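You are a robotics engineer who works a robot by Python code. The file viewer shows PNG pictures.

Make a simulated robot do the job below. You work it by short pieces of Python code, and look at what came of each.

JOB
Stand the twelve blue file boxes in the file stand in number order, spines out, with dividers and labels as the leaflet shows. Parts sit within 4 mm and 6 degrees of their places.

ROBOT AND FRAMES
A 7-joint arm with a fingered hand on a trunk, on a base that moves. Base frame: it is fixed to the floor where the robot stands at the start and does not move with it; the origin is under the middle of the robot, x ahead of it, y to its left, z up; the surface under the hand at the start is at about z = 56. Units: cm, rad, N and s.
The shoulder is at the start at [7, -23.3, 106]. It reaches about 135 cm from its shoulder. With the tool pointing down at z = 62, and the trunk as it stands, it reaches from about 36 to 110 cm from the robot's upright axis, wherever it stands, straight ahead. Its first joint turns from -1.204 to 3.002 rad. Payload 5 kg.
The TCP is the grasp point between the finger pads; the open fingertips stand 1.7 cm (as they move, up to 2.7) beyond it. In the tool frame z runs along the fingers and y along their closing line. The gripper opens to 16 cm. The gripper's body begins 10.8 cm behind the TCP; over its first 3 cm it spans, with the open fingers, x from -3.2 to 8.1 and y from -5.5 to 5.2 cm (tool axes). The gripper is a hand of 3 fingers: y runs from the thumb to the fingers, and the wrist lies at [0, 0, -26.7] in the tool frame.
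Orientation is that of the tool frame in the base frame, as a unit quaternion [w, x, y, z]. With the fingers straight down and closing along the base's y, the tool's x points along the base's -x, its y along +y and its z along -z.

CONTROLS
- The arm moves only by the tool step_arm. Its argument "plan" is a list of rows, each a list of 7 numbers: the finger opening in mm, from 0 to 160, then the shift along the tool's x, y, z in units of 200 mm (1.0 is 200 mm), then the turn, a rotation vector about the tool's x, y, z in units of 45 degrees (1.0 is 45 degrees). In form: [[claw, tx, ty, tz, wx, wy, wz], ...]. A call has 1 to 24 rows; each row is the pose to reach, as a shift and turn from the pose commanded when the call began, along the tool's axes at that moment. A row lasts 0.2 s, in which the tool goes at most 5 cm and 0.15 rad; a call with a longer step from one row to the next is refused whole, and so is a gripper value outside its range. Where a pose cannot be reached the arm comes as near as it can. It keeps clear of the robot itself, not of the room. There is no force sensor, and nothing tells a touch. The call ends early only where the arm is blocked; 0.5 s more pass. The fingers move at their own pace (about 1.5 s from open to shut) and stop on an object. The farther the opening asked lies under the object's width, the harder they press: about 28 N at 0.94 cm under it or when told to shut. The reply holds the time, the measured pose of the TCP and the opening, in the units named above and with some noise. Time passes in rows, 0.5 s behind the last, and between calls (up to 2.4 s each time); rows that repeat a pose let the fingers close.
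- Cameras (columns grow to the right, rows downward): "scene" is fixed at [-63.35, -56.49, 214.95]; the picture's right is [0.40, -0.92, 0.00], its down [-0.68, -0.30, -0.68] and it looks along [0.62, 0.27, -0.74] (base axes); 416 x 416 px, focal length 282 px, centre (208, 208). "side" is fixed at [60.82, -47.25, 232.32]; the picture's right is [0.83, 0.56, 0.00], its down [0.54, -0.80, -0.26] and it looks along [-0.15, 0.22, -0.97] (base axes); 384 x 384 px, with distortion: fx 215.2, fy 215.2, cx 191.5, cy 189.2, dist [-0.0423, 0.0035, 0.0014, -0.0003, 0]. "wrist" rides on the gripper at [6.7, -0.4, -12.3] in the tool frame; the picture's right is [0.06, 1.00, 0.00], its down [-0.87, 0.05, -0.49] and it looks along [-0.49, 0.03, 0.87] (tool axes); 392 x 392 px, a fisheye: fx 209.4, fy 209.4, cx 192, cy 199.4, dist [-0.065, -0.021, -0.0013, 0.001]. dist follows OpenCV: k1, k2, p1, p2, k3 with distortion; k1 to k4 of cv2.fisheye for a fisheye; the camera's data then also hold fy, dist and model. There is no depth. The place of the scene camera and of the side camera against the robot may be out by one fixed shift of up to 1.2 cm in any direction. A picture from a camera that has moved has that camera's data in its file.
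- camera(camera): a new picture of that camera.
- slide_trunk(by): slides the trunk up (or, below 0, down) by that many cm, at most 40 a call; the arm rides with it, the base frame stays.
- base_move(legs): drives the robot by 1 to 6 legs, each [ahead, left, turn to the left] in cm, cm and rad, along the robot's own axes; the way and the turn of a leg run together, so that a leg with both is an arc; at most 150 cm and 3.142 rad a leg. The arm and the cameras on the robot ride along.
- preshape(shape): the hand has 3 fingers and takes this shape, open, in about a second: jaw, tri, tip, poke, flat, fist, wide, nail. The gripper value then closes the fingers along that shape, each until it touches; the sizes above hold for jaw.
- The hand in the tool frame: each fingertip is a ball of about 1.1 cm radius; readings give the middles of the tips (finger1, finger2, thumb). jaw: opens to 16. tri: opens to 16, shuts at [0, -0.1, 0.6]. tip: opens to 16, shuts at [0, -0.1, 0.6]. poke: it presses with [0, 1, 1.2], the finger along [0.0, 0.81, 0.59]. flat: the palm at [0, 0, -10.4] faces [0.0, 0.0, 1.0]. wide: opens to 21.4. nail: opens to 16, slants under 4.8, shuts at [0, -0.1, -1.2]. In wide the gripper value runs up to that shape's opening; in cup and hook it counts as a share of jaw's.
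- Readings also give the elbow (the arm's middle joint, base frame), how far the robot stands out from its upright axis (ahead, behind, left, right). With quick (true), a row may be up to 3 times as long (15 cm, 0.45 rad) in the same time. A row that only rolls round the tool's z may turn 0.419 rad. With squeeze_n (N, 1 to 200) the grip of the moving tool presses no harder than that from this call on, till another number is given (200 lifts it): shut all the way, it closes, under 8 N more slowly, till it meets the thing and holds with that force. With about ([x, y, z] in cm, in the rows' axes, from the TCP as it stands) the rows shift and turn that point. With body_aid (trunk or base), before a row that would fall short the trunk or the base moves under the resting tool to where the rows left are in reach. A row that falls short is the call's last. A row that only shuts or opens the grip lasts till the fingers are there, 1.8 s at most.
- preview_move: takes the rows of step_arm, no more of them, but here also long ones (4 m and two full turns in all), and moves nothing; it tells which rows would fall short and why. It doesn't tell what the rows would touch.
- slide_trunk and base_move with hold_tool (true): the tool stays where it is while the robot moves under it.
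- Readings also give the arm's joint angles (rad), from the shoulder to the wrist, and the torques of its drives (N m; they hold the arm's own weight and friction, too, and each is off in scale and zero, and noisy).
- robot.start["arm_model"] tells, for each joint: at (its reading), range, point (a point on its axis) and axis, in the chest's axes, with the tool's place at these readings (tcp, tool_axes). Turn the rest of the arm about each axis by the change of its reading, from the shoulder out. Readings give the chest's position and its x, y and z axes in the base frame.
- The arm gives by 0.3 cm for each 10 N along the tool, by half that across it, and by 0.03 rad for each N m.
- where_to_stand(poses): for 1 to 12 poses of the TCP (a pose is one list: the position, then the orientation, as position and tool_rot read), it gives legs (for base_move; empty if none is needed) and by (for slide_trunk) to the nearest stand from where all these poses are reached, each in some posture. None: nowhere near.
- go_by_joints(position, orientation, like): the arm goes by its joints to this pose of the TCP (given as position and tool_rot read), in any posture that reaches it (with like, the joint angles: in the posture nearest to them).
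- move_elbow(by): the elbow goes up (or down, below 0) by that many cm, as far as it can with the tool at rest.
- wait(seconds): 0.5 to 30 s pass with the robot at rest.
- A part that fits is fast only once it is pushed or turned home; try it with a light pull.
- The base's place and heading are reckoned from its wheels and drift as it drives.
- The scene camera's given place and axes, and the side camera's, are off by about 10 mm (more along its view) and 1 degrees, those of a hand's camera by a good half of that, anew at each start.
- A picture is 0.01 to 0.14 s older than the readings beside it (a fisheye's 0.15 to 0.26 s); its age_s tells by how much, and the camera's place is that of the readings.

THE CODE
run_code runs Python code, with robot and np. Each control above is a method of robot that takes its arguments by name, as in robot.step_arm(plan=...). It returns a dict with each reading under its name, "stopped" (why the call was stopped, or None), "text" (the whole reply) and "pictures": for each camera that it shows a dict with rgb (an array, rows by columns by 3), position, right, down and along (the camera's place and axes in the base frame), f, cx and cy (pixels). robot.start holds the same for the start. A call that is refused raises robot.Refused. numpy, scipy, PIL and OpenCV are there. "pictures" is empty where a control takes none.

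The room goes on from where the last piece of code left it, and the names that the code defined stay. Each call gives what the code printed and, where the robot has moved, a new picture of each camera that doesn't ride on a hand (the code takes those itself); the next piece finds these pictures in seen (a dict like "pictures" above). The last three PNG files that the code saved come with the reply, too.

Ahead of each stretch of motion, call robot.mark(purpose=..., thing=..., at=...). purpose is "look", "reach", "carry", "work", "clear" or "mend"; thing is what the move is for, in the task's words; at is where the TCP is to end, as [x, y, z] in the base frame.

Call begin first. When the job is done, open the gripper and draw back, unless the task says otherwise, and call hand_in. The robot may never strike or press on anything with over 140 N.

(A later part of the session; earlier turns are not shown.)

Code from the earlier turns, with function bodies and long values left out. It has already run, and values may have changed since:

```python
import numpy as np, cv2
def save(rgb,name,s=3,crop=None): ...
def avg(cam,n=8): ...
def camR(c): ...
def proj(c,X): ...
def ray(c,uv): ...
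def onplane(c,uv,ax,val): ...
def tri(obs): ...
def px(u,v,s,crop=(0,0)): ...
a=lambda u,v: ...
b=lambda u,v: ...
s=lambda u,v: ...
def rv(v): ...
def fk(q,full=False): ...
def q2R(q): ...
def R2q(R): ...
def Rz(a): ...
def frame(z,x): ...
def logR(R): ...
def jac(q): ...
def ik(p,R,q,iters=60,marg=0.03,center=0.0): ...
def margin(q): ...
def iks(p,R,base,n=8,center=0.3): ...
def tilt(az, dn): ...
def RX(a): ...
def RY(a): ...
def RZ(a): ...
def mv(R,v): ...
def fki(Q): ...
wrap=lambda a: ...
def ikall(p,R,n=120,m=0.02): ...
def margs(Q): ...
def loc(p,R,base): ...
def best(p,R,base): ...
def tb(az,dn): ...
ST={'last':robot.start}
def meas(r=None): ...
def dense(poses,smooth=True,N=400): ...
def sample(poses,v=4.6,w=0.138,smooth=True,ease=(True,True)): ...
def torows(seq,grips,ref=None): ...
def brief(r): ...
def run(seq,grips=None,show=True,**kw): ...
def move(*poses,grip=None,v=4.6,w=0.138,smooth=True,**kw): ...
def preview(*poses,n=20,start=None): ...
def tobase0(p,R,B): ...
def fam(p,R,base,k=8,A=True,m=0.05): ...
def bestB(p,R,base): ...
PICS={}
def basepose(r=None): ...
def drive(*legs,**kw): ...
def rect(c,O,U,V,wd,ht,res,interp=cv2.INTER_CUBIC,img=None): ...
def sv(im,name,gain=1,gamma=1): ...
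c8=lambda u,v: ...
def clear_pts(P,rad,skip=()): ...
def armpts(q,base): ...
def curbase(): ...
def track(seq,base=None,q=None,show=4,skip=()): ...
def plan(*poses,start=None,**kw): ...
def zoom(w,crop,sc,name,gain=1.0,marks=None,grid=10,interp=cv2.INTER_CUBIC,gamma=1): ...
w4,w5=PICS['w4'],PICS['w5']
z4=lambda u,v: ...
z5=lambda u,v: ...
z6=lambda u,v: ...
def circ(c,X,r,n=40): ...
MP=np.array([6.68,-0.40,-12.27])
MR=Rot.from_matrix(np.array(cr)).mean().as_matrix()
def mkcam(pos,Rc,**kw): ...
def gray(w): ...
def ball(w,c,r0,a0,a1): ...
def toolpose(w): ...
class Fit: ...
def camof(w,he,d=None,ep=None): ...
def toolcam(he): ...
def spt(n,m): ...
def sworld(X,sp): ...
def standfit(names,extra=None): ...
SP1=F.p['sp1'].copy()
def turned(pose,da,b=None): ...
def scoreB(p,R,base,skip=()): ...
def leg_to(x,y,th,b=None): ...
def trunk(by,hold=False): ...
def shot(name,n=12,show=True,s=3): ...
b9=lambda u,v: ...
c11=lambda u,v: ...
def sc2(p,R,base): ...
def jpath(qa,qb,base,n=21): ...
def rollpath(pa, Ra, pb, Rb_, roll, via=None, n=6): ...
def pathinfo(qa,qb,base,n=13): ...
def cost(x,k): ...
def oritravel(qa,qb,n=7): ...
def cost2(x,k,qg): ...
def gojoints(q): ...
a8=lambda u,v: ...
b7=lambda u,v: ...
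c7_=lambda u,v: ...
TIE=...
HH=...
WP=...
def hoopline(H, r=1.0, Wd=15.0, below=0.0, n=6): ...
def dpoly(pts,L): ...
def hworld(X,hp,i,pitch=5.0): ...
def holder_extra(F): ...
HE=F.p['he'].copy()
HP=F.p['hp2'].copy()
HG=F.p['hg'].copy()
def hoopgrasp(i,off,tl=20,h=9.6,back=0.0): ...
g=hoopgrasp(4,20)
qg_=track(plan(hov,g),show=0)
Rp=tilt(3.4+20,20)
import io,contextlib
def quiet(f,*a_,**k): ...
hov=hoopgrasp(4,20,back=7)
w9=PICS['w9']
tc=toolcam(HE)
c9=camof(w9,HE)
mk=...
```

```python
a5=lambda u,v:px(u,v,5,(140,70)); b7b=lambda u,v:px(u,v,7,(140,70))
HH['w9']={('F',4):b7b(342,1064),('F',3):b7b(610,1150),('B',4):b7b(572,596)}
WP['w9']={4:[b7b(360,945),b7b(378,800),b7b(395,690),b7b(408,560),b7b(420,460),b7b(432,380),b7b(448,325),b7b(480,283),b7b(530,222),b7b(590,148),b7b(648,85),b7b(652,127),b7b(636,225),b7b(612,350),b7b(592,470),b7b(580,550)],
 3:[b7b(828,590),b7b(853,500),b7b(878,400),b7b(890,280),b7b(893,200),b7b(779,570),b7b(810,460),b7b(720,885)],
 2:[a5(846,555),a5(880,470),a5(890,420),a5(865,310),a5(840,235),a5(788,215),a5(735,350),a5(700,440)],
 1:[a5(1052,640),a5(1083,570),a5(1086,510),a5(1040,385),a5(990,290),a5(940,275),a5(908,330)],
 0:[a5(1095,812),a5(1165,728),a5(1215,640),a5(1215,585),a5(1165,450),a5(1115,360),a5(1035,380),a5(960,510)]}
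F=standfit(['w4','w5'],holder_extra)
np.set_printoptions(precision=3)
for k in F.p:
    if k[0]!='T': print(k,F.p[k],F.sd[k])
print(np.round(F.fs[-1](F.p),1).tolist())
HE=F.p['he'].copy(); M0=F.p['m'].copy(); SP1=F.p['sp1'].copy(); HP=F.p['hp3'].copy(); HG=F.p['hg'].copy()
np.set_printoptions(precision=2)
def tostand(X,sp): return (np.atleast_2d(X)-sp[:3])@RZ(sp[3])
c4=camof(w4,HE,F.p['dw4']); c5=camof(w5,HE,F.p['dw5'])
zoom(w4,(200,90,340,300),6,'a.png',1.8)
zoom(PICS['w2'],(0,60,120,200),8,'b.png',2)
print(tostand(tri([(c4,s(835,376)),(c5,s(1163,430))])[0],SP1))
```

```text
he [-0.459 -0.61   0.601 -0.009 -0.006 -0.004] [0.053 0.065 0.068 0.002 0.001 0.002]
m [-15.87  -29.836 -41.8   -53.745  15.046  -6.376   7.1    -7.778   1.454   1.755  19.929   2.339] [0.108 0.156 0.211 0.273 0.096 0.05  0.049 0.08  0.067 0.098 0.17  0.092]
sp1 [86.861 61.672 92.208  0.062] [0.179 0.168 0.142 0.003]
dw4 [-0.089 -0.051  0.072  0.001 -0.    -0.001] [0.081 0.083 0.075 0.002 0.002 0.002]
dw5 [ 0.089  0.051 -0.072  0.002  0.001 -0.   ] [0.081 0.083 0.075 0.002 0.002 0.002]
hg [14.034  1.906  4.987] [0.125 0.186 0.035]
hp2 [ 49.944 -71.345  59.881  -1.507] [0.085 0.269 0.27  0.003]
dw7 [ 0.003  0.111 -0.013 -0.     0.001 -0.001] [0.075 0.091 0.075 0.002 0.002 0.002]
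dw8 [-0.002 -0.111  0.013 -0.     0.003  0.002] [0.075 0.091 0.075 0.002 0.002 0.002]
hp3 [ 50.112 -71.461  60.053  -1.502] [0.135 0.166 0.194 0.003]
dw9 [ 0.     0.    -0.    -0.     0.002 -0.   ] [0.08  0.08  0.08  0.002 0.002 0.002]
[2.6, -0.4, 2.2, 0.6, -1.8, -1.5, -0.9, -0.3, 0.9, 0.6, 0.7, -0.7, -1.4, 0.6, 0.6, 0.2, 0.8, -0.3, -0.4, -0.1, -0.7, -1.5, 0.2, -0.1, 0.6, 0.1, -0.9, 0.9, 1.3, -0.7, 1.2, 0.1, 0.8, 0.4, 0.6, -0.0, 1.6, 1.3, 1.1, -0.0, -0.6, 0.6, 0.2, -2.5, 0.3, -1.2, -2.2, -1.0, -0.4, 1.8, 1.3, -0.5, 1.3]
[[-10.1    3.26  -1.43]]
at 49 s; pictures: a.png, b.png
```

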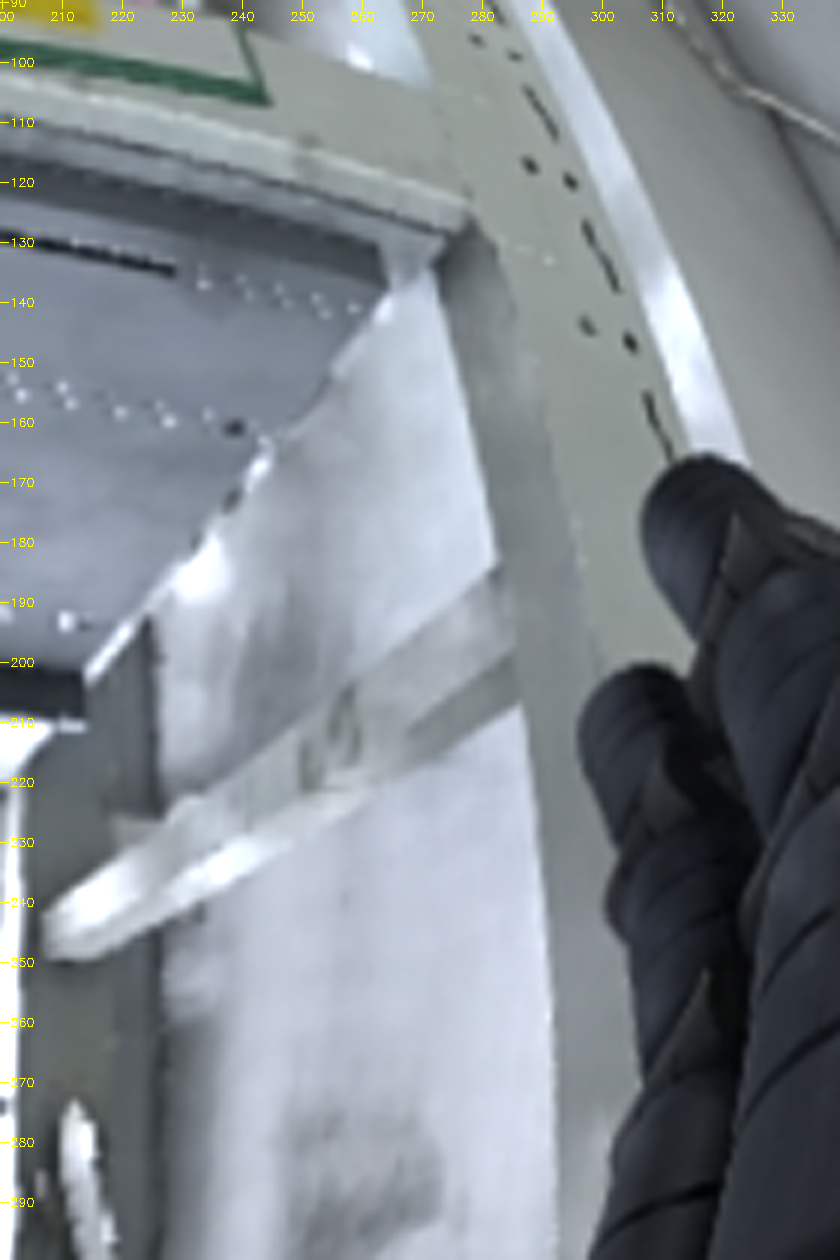

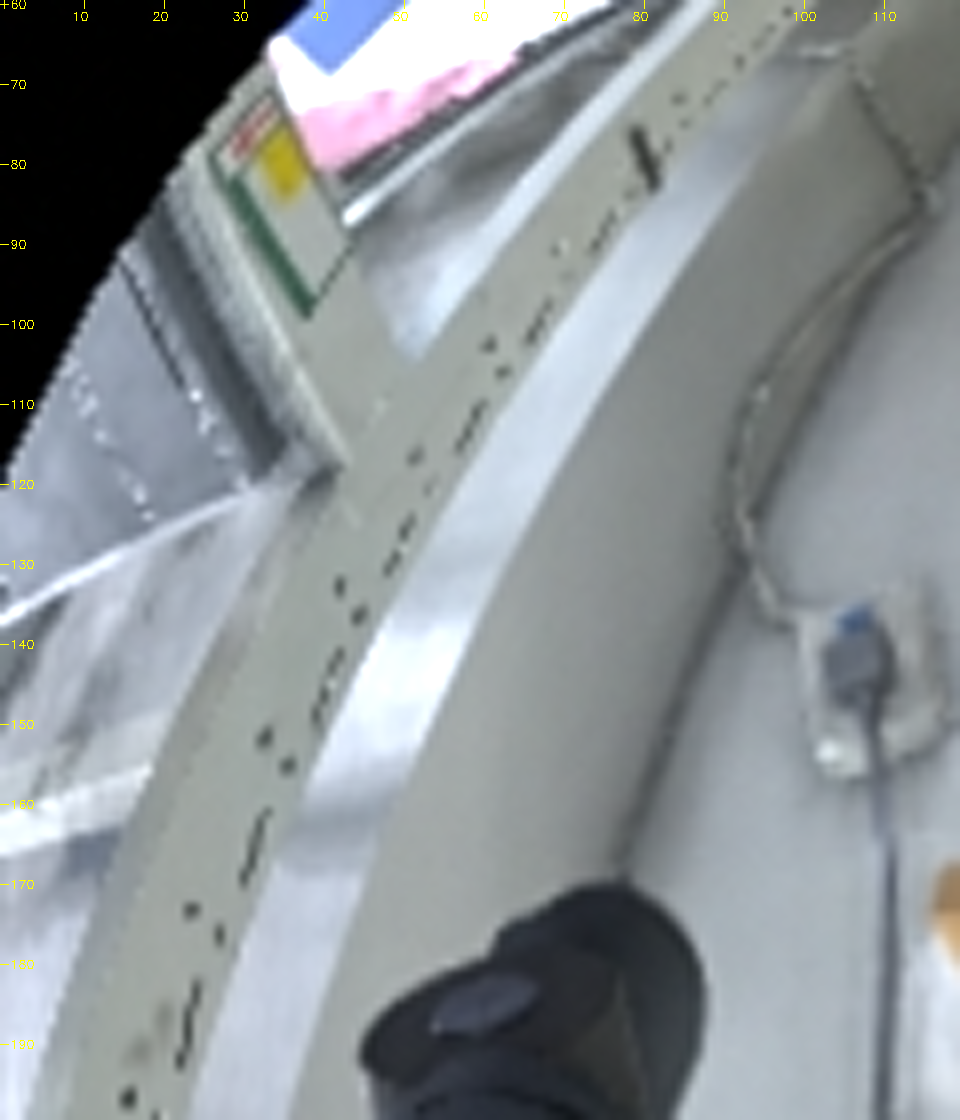

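```python
PIN=np.array([0,-0.08,0.52])   # pinch point in the tool frame
def hoopgrasp(i,off,tl=0,h=9.6,back=0.0):
    R=tilt(np.degrees(HP[3])+off,tl); p=hworld([0,0,h],HP,i)[0]
    return p-R@PIN-R[:,2]*back,R
def bias():
    p,R=toolpose({**robot.camera(camera='wrist')['pictures']['wrist'],'tool':meas()}); return p-ST['cmd'][0],logR(R@ST['cmd'][1].T)
def comp(pose,b_=None):
    b_=b_ or ST.get('bias',(np.zeros(3),np.zeros(3))); return (pose[0]-b_[0],rv(-b_[1])@pose[1])
ST['bias']=bias(); print(ST['bias'])
hov=hoopgrasp(3,-3,back=4.5); g=hoopgrasp(3,-3)
track(plan(hov,g),show=100)
robot.mark(purpose='reach',thing='divider',at=[float(x) for x in g[0]])
move(comp(hov),comp(g),grip=20,v=2.2,w=0.1)
print(ST['last']['fingertips'])
w=shot('w10',16); c=camof(w,HE)
zoom(w,(110,40,330,330),4,'a.png',1.6,[(proj(c,hworld(hoopline(HG[0],HG[1]),HP,i)),(255,0,0),1) for i in (2,3,4)]+[(proj(toolcam(HE),[PIN+[x,0,0] for x in (-1.5,0,1.5)]),(0,255,0))])
p,R=w['tp']; print('leg in tool',R.T@(hworld([0,0,9.6],HP,3)[0]-p))
```

```text
(array([ 0.26, -0.27,  0.09]), array([ 0.,  0., -0.]))
0 [ 67. -65.  71.] [ 0.6   0.09  1.47  1.48  0.46 -0.13  0.99] m 0.49 E [27. -0. 82.] (13.5, 'stack')
6 [ 65. -70.  70.] [0.63 0.26 1.54 1.06 0.58 0.55 1.17] m 0.66 E [32. -7. 85.] (8.7, 'trolley')
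worst (8.7, 'trolley', 5) margin 0.49
t 50.7 stop None pos [64.81, -69.56, 69.49] open 1.94 q [0.632, 0.227, 1.538, 1.114, 0.579, 0.527, 1.168] elbow [31.77, -6.29, 84.47] base [-22.59, 4.46, 0.598] chest [-22.15, 3.94, 127.86]
  err [ 0.08  0.08 -0.08] [ 0.2   0.24 -0.11]
[[1.53, 2.07, 0.64], [-1.6, 2.11, 0.69], [0.01, -2.2, 0.57]]
leg in tool [ 0.23 -0.22  0.94]
at 51 s; pictures: scene, side, w10.png, a.png
```

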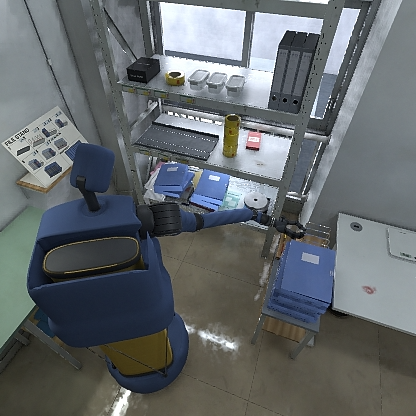

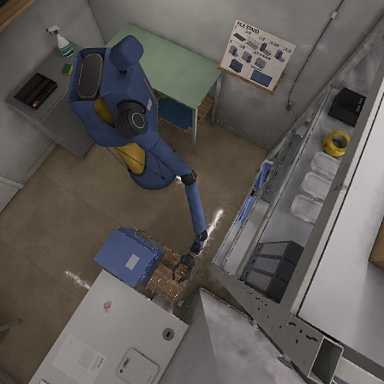

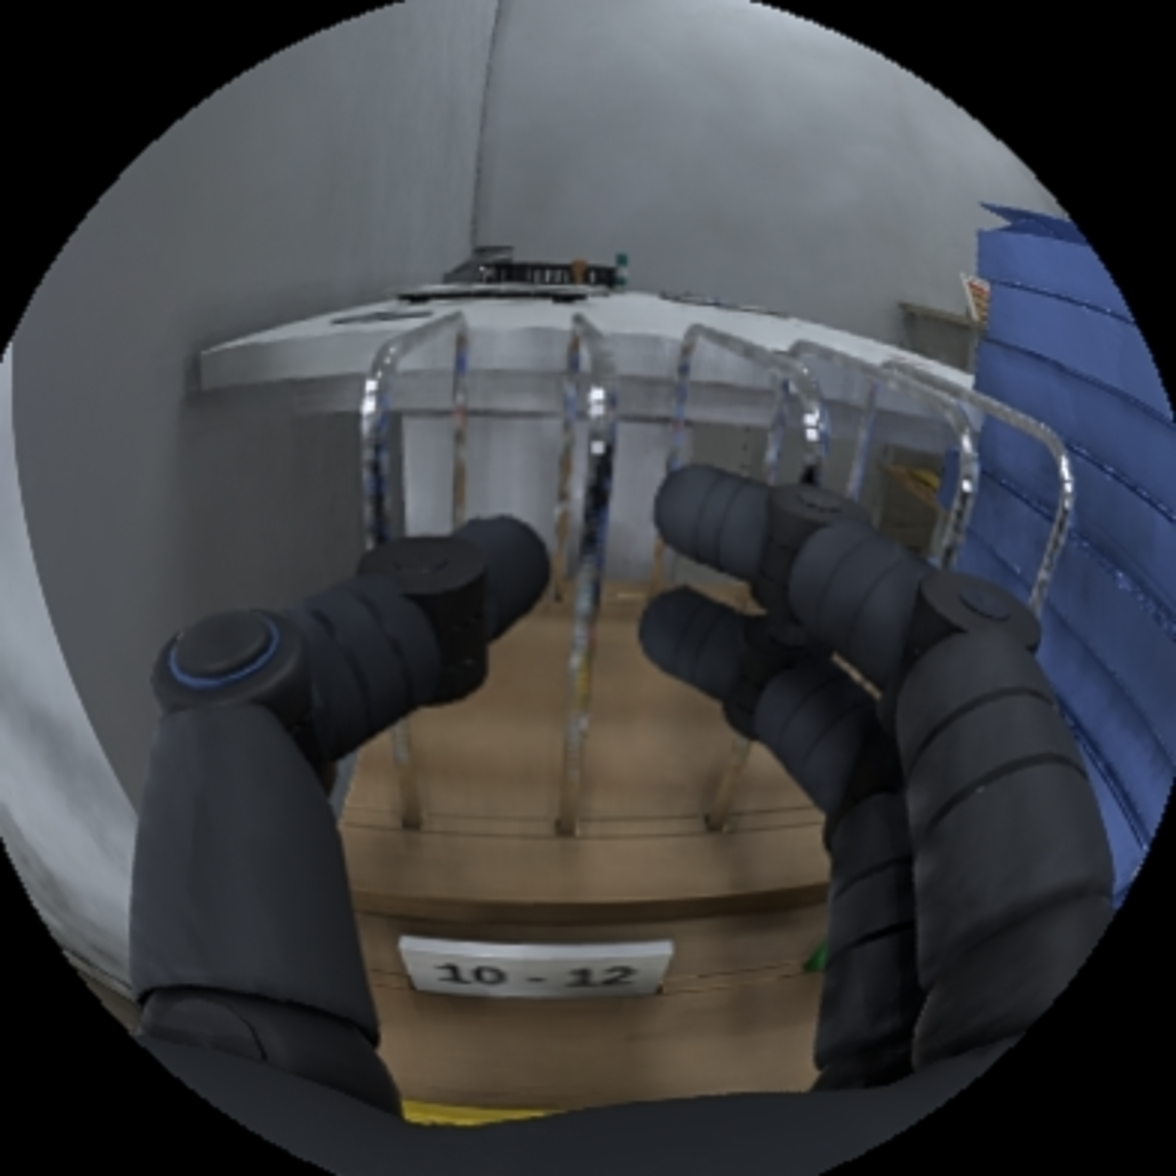

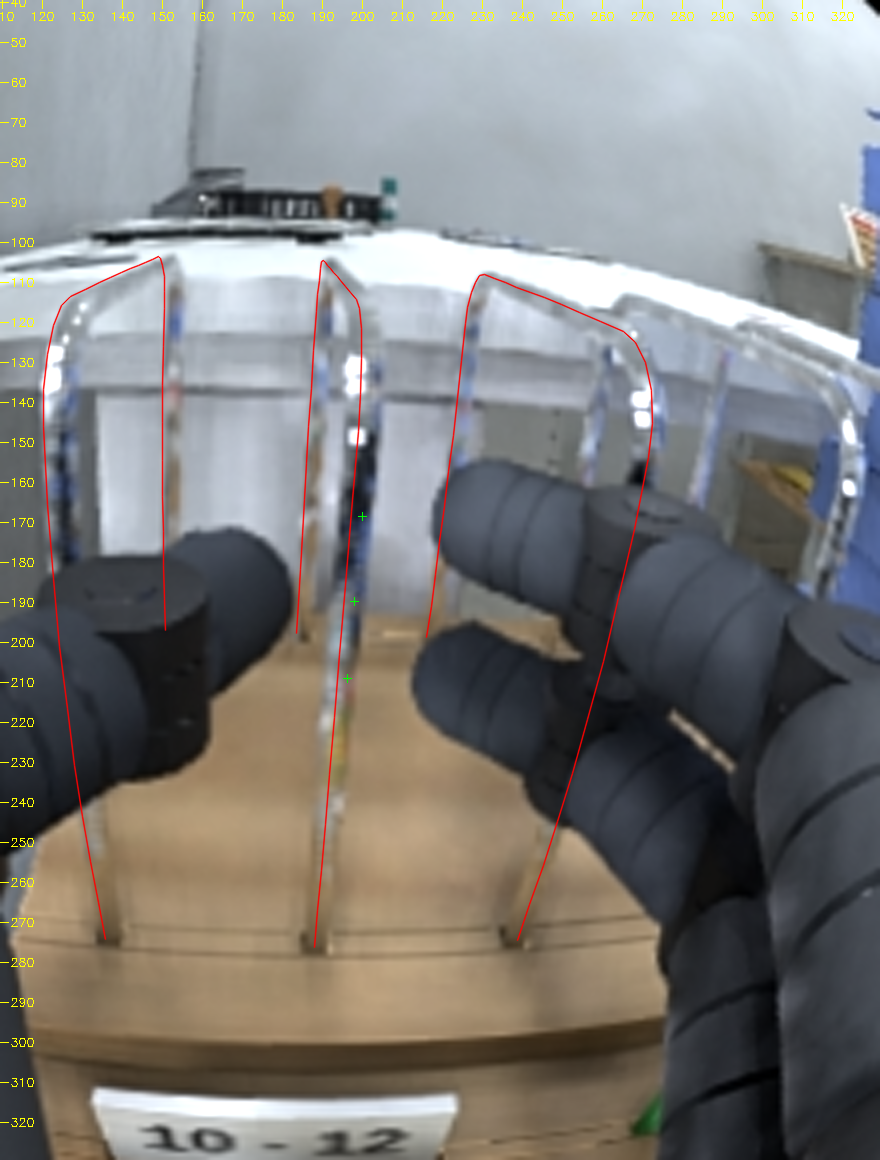

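```python
w10=PICS['w10']
zoom(w10,(110,95,285,205),8,'a.png',1.35)
zoom(w10,(120,190,260,340),8,'b.png',1.9)
```

```text
at 51 s; pictures: a.png, b.png
```

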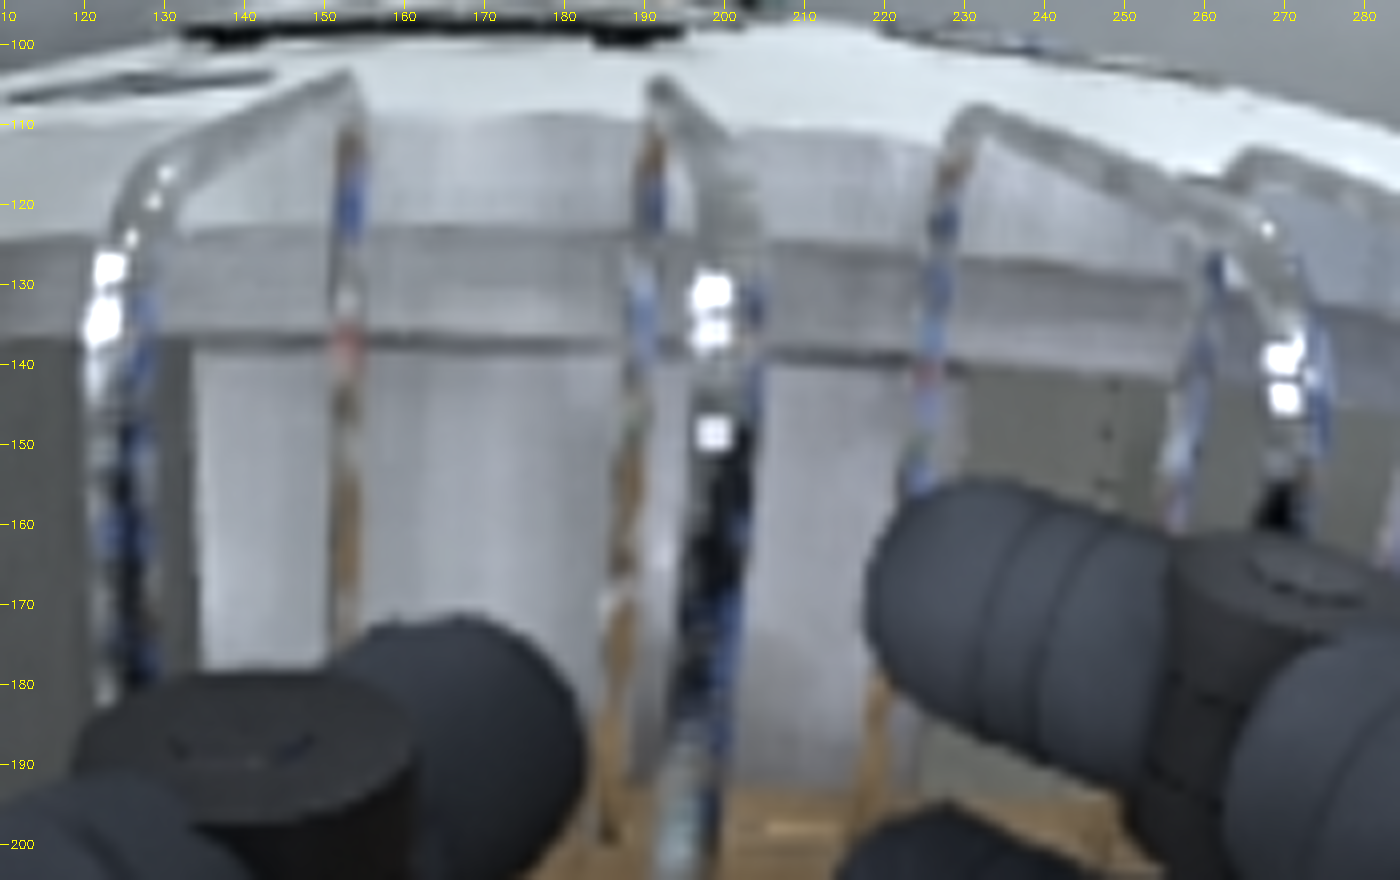

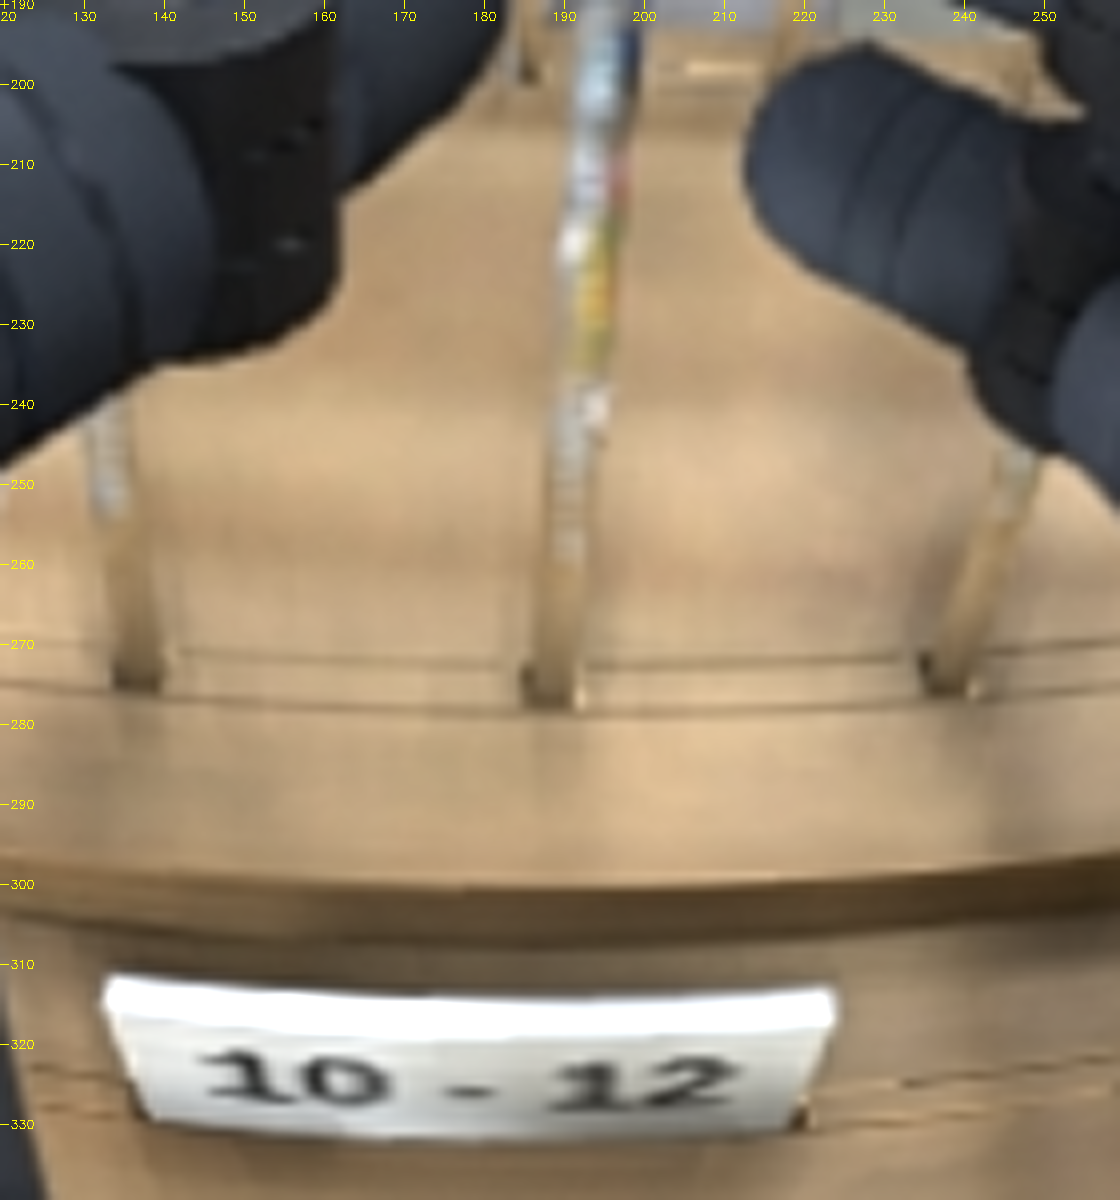

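```python
A_=lambda u,v:px(u,v,8,(110,95)); B_=lambda u,v:px(u,v,8,(120,190))
HH['w10']={('F',4):B_(140,673),('F',3):B_(554,690),('F',2):B_(950,678),('B',3):B_(520,78)}
WP['w10']={4:[A_(126,650),A_(122,500),A_(120,400),A_(123,320),A_(135,240),A_(160,175),A_(240,130),A_(330,86),A_(350,160),A_(347,340),A_(346,560),B_(112,460),B_(130,600)],
 3:[A_(688,840),A_(700,730),A_(712,610),A_(723,480),A_(729,360),A_(731,240),A_(690,118),A_(651,190),A_(640,320),A_(627,500),A_(614,680),B_(591,280),B_(572,460),B_(560,610)],
 2:[A_(1285,500),A_(1297,400),A_(1292,310),A_(1262,228),A_(1120,180),A_(1010,132),A_(946,220),A_(927,370),A_(876,740),B_(1016,480),B_(975,610)]}
def hw2(X,hp,i,pitch,lean): return hworld(np.atleast_2d(X)@RX(lean).T,hp,i,pitch)
def holder_extra(F):
    F.add('hg',[14.0,1.8,5.0],[1,.5,.05]); F.add('lean',np.zeros(5),.015)
    for n in sorted(set(HH)|set(WP)|{n for t in TIE.values() for n in t}):
        w=PICS[n]; e='hp%d'%w['epoch']; F.add(e,[50.4,-71.3,60,np.radians(-87.4)],3); F.add('d'+n,np.zeros(6),[.08]*3+[.002]*3)
        def f(P,n=n,w=w,e=e):
            c=camof(w,P['he'],P['d'+n]); out=[]; g=P['hg']
            if n in HH:
                X=np.vstack([hworld([0 if k[0]=='F' else P['m'][4],0,0],P[e],k[1],g[2]) for k in HH[n]]); out+=list(((proj(c,X)-list(HH[n].values()))/.6).ravel())
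            for i,pts in WP.get(n,{}).items(): out+=list(dpoly(pts,proj(c,hw2(hoopline(g[0],g[1],P['m'][4]),P[e],i,g[2],P['lean'][i])))/.6)
            for k,t in TIE.items():
                if n in t: out+=list((proj(c,P['T'+k])[0]-t[n])/.5)
            return np.array(out)
        F.fs.append(f)
    for k,t in TIE.items(): F.add('T'+k,tri([(camof(PICS[n],HE),uv) for n,uv in t.items()])[0])
    F.fs.append(lambda P:np.array([(P['hp2'][2]-P['hp3'][2])/.03]))
F=standfit(['w4','w5'],holder_extra)
np.set_printoptions(precision=3)
for k in F.p:
    if k[0]!='T': print(k,F.p[k],F.sd[k])
for k in (3,6): print(np.round(F.fs[k](F.p),1).tolist())
HE=F.p['he'].copy(); M0=F.p['m'].copy(); SP1=F.p['sp1'].copy(); HP=F.p['hp3'].copy(); HG=F.p['hg'].copy(); LEAN=F.p['lean'].copy()
np.set_printoptions(precision=2)
p,R=w10['tp']; d=F.p['dw10']; p=p+d[:3]; R=rv(d[3:])@R
print('leg in tool',(hw2([[0,0,8],[0,0,9.6],[0,0,11]],HP,3,HG[2],LEAN[3])-p)@R)
```

```text
he [-0.444 -0.491  0.583 -0.007 -0.005  0.003] [0.053 0.065 0.068 0.002 0.001 0.002]
m [-15.927 -29.916 -41.889 -53.833  15.07   -6.379   7.11   -7.783   1.446   1.746  19.926   2.32 ] [0.102 0.141 0.189 0.242 0.077 0.048 0.045 0.079 0.066 0.098 0.161 0.093]
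sp1 [87.047 61.729 92.149  0.055] [0.166 0.156 0.136 0.003]
dw4 [-0.029 -0.017  0.105  0.    -0.001 -0.   ] [0.07  0.076 0.083 0.002 0.002 0.002]
dw5 [ 0.029  0.018 -0.105  0.001  0.    -0.   ] [0.07  0.076 0.083 0.002 0.002 0.002]
hg [14.249  1.995  5.007] [0.089 0.13  0.026]
lean [0.007 0.016 0.016 0.014 0.013] [0.006 0.004 0.003 0.003 0.003]
hp3 [ 50.124 -71.63   59.739  -1.51 ] [0.105 0.131 0.136 0.003]
dw10 [ 0.05   0.119  0.022 -0.002 -0.001  0.002] [0.063 0.083 0.064 0.002 0.002 0.002]
hp2 [ 50.079 -71.441  59.739  -1.513] [0.092 0.191 0.14  0.003]
dw7 [ 0.029  0.111 -0.008  0.    -0.001 -0.   ] [0.076 0.091 0.072 0.002 0.002 0.002]
dw8 [-0.029 -0.111  0.008  0.     0.001  0.001] [0.076 0.091 0.073 0.002 0.002 0.002]
dw9 [-0.05  -0.118 -0.022  0.     0.001 -0.002] [0.063 0.083 0.06  0.002 0.002 0.002]
[0.7, -0.2, -0.6, -0.3, -0.3, -0.3, 0.8, -0.8, -0.2, 0.6, 0.7, 0.4, 0.1, -0.3, -0.1, -0.4, -0.1, -0.4, -0.7, 0.9, -0.1, -0.4, -0.1, 0.1, -0.1, -0.8, -0.8, 0.8, -0.4, -0.1, -0.1, 0.0, 0.0, -0.3, 0.3, -1.3, -1.1, -0.2, 2.3, -1.3, -0.6, -0.6, -0.4, -0.3, -0.1, 0.5]
[1.6, -0.5, 0.5, 0.2, -1.7, -0.3, -0.4, -0.1, 1.0, 0.6, 0.4, -1.1, -2.0, 0.1, 0.0, -0.5, -0.0, 0.3, 0.1, 0.3, -0.5, -1.4, 0.5, 0.1, 0.5, -0.3, -1.0, 0.8, 1.4, 0.2, 1.6, 0.4, 0.8, -0.2, -0.2, 0.8, 1.8, 1.3, 1.6, 0.2, -0.9, -0.3, -0.8, -1.8, 0.8, -0.1, -1.0, -0.3, -0.5, 1.3, 0.7, -0.8, 1.1]
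leg in tool [[-1.71 -0.09  1.34]
 [-0.11 -0.06  1.34]
 [ 1.29 -0.04  1.35]]
at 51 s; pictures: none, as the robot has not moved
```

```python
def rel(dp=(0,0,0),dr=(0,0,0),tool=False):
    p,R=ST['cmd']; dp=np.array(dp,float); dr=np.array(dr,float)
    return (p+R@dp,R@rv(dr)) if tool else (p+dp,rv(dr)@R)
g=rel([0,0,0.78],tool=True)
run([g,g,g],[20,20,0])
print(ST['last']['fingertips'],ST['last']['joint torques'])
w=shot('w11',16,show=False); c=camof(w,HE)
zoom(w,(130,90,290,300),5,'a.png',1.6,[(proj(c,hw2(hoopline(HG[0],HG[1]),HP,i,5,LEAN[i])),(255,0,0),1) for i in (2,3,4)]+[(proj(toolcam(HE),[PIN+[x,0,0] for x in (-1.5,0,1.5)]),(0,255,0))])
p,R=w['tp']; print('leg in tool',R.T@(hw2([0,0,9.6],HP,3,5,LEAN[3])[0]-p))
```

```text
t 52.7 stop None pos [64.97, -70.56, 69.42] open 0.01 q [0.628, 0.241, 1.541, 1.101, 0.574, 0.525, 1.168] elbow [31.92, -7.27, 84.53] base [-22.58, 4.45, 0.598] chest [-22.14, 3.82, 127.95]
  err [ 0.22 -0.14 -0.15] [0.14 0.19 0.06]
[[1.43, 0.29, 0.43], [-1.48, 0.45, 0.41], [0.0, -0.64, 0.05]] [32.43, 24.63, -13.11, 13.35, -0.51, 1.75, 0.03]
leg in tool [-0.07 -0.06  0.2 ]
at 53 s; pictures: scene, side, a.png
```

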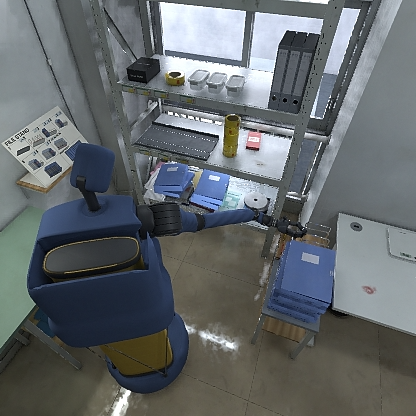

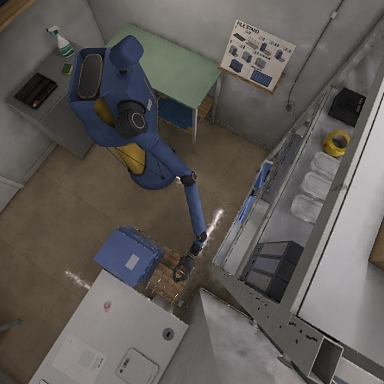

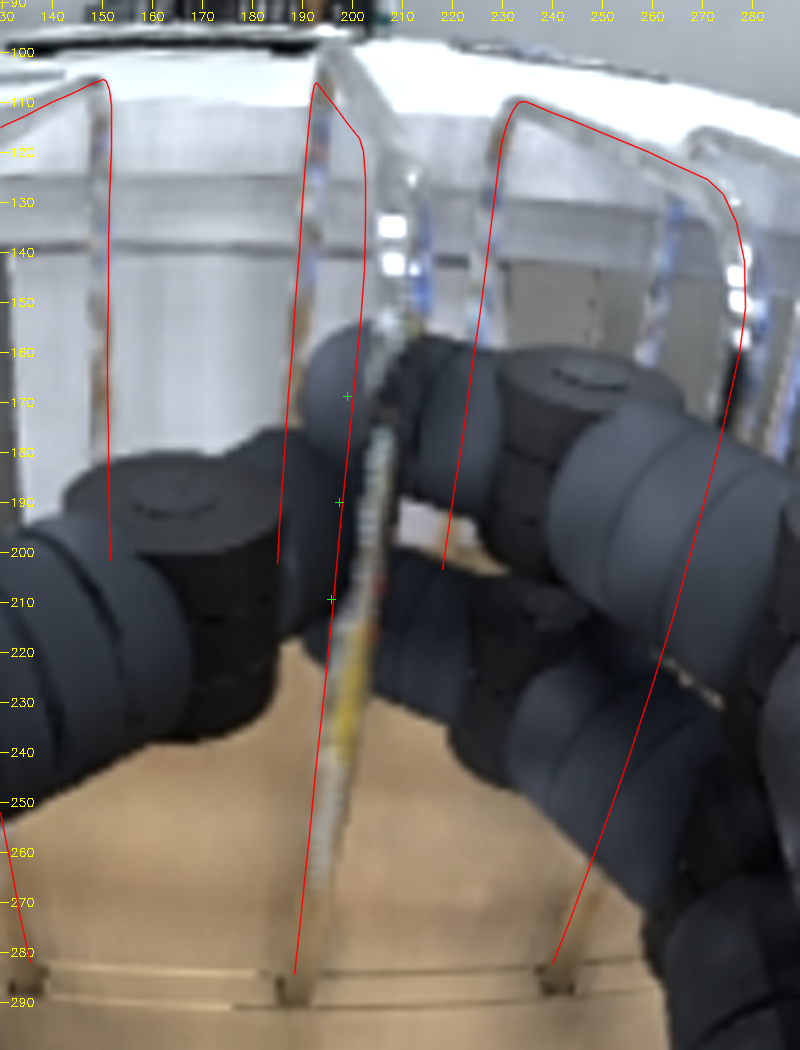

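```python
w11=PICS['w11']
zoom(w11,(100,90,300,210),7,'a.png',1.35)
zoom(w11,(115,225,265,350),8,'b.png',1.9)
for n in ('w9','w10','w11'):
    w=PICS[n]; p,R=w['tool']; R2=camR(w).T@MR.T; pc_,Rc_=w['cmd']
    print(n,'read-cmd',Rc_.T@(p-pc_),'cam-cmd',Rc_.T@(w['position']-R2@MP-pc_),np.degrees(logR(Rc_.T@R)),np.degrees(logR(Rc_.T@R2)),w['read']['joint torques'])
```

```text
w9 read-cmd [ 0.26 -0.09  0.35] cam-cmd [ 0.13 -0.16  0.25] [-0.17 -0.19 -0.06] [-0.22 -0.22 -0.04] [31.9, 21.17, -13.41, 16.41, -1.96, 1.3, 0.06]
w10 read-cmd [-0.08 -0.08 -0.08] cam-cmd [-0.21 -0.16 -0.2 ] [-0.11 -0.2  -0.24] [ 0.09 -0.09 -0.19] [32.22, 27.1, -12.94, 14.92, -1.33, 1.55, -0.01]
w11 read-cmd [-0.15 -0.22  0.14] cam-cmd [-0.18 -0.09  0.07] [ 0.06 -0.15 -0.18] [ 0.19 -0.14 -0.22] [32.43, 24.63, -13.11, 13.35, -0.51, 1.75, 0.03]
at 53 s; pictures: a.png, b.png
```

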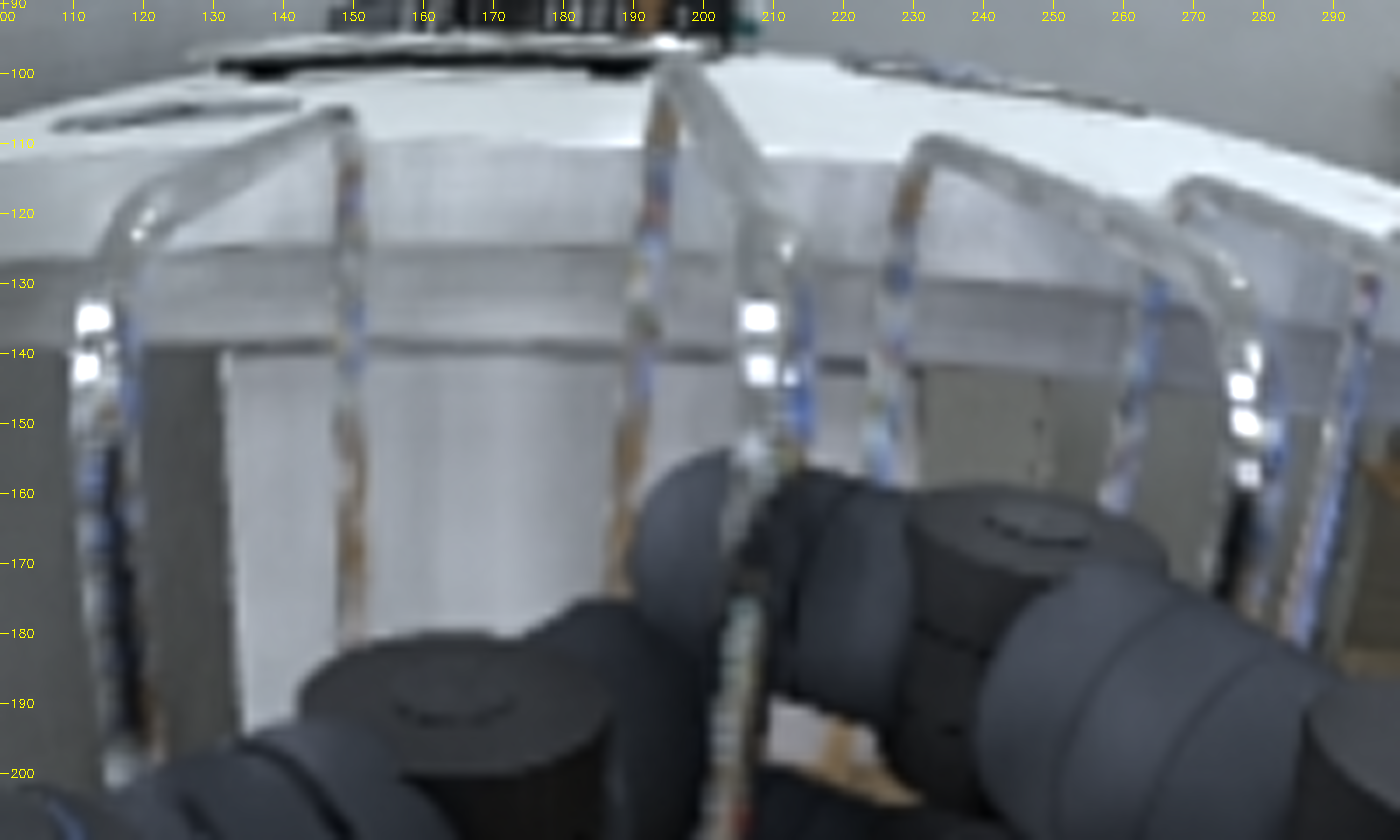

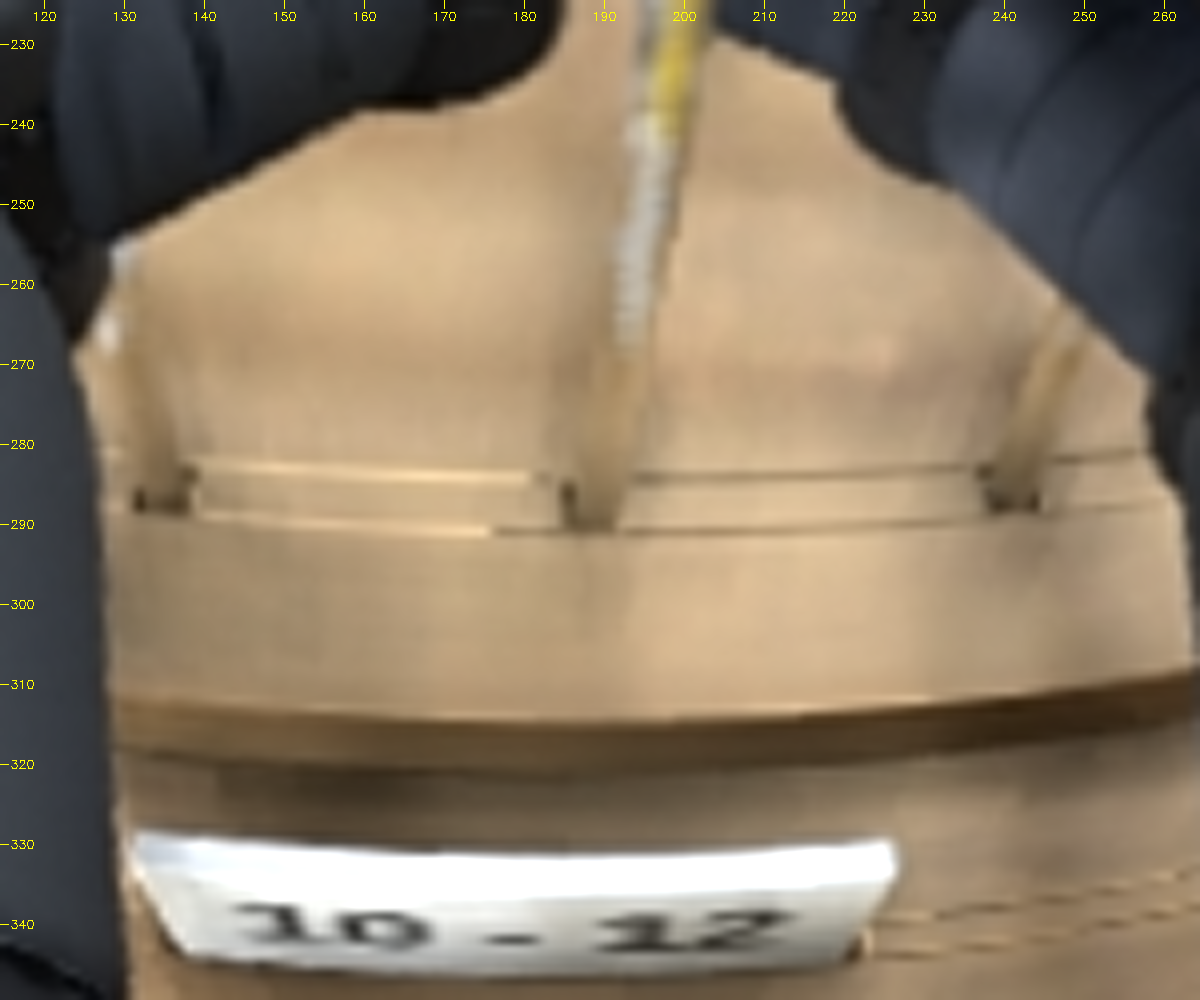

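```python
A_=lambda u,v:px(u,v,7,(100,90)); B_=lambda u,v:px(u,v,8,(115,225))
HH['w11']={('F',4):B_(164,490),('F',3):B_(593,506),('F',2):B_(1008,487)}
WP['w11']={4:[A_(118,700),A_(108,560),A_(103,440),A_(105,350),A_(117,280),A_(150,213),A_(240,160),A_(335,118),A_(349,200),A_(351,350),A_(350,560),B_(128,300),B_(150,430)],
 2:[A_(1240,560),A_(1254,450),A_(1256,370),A_(1235,290),A_(1190,245),A_(1060,190),A_(970,152),A_(905,210),A_(893,330),A_(879,440),B_(1060,335),B_(1022,440)]}
TIE['whTL']={'w10':px(110,976,8,(120,190)),'w11':B_(137,833)}; TIE['whTR']={'w10':px(833,990,8,(120,190)),'w11':B_(893,841)}
F=standfit(['w4','w5'],holder_extra)
np.set_printoptions(precision=3)
for k in F.p:
    if k[0]!='T': print(k,F.p[k],F.sd[k])
for k in (3,4): print(np.round(F.fs[k](F.p),1).tolist())
HE=F.p['he'].copy(); M0=F.p['m'].copy(); SP1=F.p['sp1'].copy(); HP=F.p['hp3'].copy(); HG=F.p['hg'].copy(); LEAN=F.p['lean'].copy()
np.set_printoptions(precision=2)
for n in ('w10','w11'):
    p,R=PICS[n]['tp']; d=F.p['d'+n]; p=p+d[:3]; R=rv(d[3:])@R
    print(n,'leg in tool',(hw2([[0,0,9.6]],HP,3,HG[2],LEAN[3])-p)@R)
```

```text
he [-0.445 -0.49   0.605 -0.007 -0.005  0.004] [0.053 0.063 0.067 0.002 0.001 0.002]
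m [-15.93  -29.916 -41.882 -53.815  15.06   -6.378   7.107  -7.782   1.442   1.743  19.912   2.316] [0.102 0.14  0.187 0.239 0.074 0.048 0.045 0.078 0.066 0.098 0.16  0.093]
sp1 [87.086 61.72  92.144  0.054] [0.163 0.155 0.135 0.003]
dw4 [-0.022 -0.02   0.113 -0.    -0.001 -0.   ] [0.069 0.076 0.086 0.002 0.002 0.002]
dw5 [ 0.022  0.02  -0.113  0.001  0.    -0.   ] [0.069 0.076 0.086 0.002 0.002 0.002]
hg [14.242  1.997  4.996] [0.081 0.1   0.024]
lean [0.008 0.016 0.016 0.013 0.01 ] [0.005 0.004 0.003 0.003 0.003]
hp3 [ 50.182 -71.518  59.729  -1.509] [0.096 0.122 0.12  0.002]
dw10 [ 0.072  0.269  0.017 -0.002  0.001  0.004] [0.052 0.085 0.053 0.002 0.002 0.002]
dw11 [-0.047 -0.262 -0.001  0.001 -0.007 -0.002] [0.052 0.084 0.052 0.002 0.003 0.002]
hp2 [ 50.096 -71.444  59.73   -1.514] [0.092 0.184 0.125 0.003]
dw7 [ 0.034  0.117 -0.015  0.    -0.001  0.   ] [0.077 0.093 0.072 0.002 0.002 0.002]
dw8 [-0.034 -0.116  0.01  -0.     0.002  0.001] [0.077 0.093 0.073 0.002 0.002 0.002]
dw9 [-0.021 -0.001 -0.011  0.     0.002 -0.001] [0.053 0.072 0.055 0.002 0.002 0.002]
[0.8, -0.3, -0.7, -0.3, -0.5, -0.2, 0.9, -0.7, 0.0, 0.9, 1.1, 0.8, 0.4, 0.0, 0.0, -0.4, -0.2, -0.4, -0.6, 0.8, -0.2, -0.4, 0.0, 0.2, 0.0, -0.7, -0.7, 0.8, -0.3, -0.0, -0.0, 0.1, 0.1, -0.3, 0.3, -1.3, -1.0, -0.1, 2.4, -1.1, -0.5, -0.5, -0.3, -0.2, 0.1, 0.7, 1.3, 0.3, 0.7, -0.0]
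[-0.4, -0.3, -0.7, -0.2, -0.2, -0.3, -1.9, -1.0, -0.3, -0.6, -0.6, 0.4, -0.1, 0.4, 0.6, -0.2, 0.4, 2.0, 0.4, 0.4, -0.8, -0.1, 0.5, 0.5, -0.1, 0.1, 0.1, -0.5, -0.3, -1.1, -0.6, -1.2, -0.3, -0.7, 0.0]
w10 leg in tool [[-0.11 -0.07  1.37]]
w11 leg in tool [[-0.08 -0.16 -0.19]]
at 53 s; pictures: none, as the robot has not moved
```

```python
def warp(wa,ca,cb,ax,val):
    uu,vv=np.meshgrid(np.arange(392),np.arange(392)); X=onplane(cb,np.c_[uu.ravel(),vv.ravel()],ax,val)
    m=proj(ca,X).reshape(392,392,2).astype(np.float32); return cv2.remap(wa['rgb'].astype(np.float32),m[...,0],m[...,1],cv2.INTER_CUBIC)
c10=camof(w10,HE); c11_=camof(w11,HE)
def blend(A,B):
    a_=A.mean(2); b_=B.mean(2); return np.stack([a_,b_,b_],2)
zoom(blend(warp(w10,c10,c11_,1,-88),w11['rgb']),(50,70,260,200),6,'a.png',1.5)
zoom(blend(warp(w10,c10,c11_,2,59.7),w11['rgb']),(100,220,300,380),6,'b.png',1.9)
zoom(blend(warp(w10,c10,c11_,0,44.5),w11['rgb']),(290,50,392,310),4,'c.png',2.2)
```

```text
at 53 s; pictures: a.png, b.png, c.png
```

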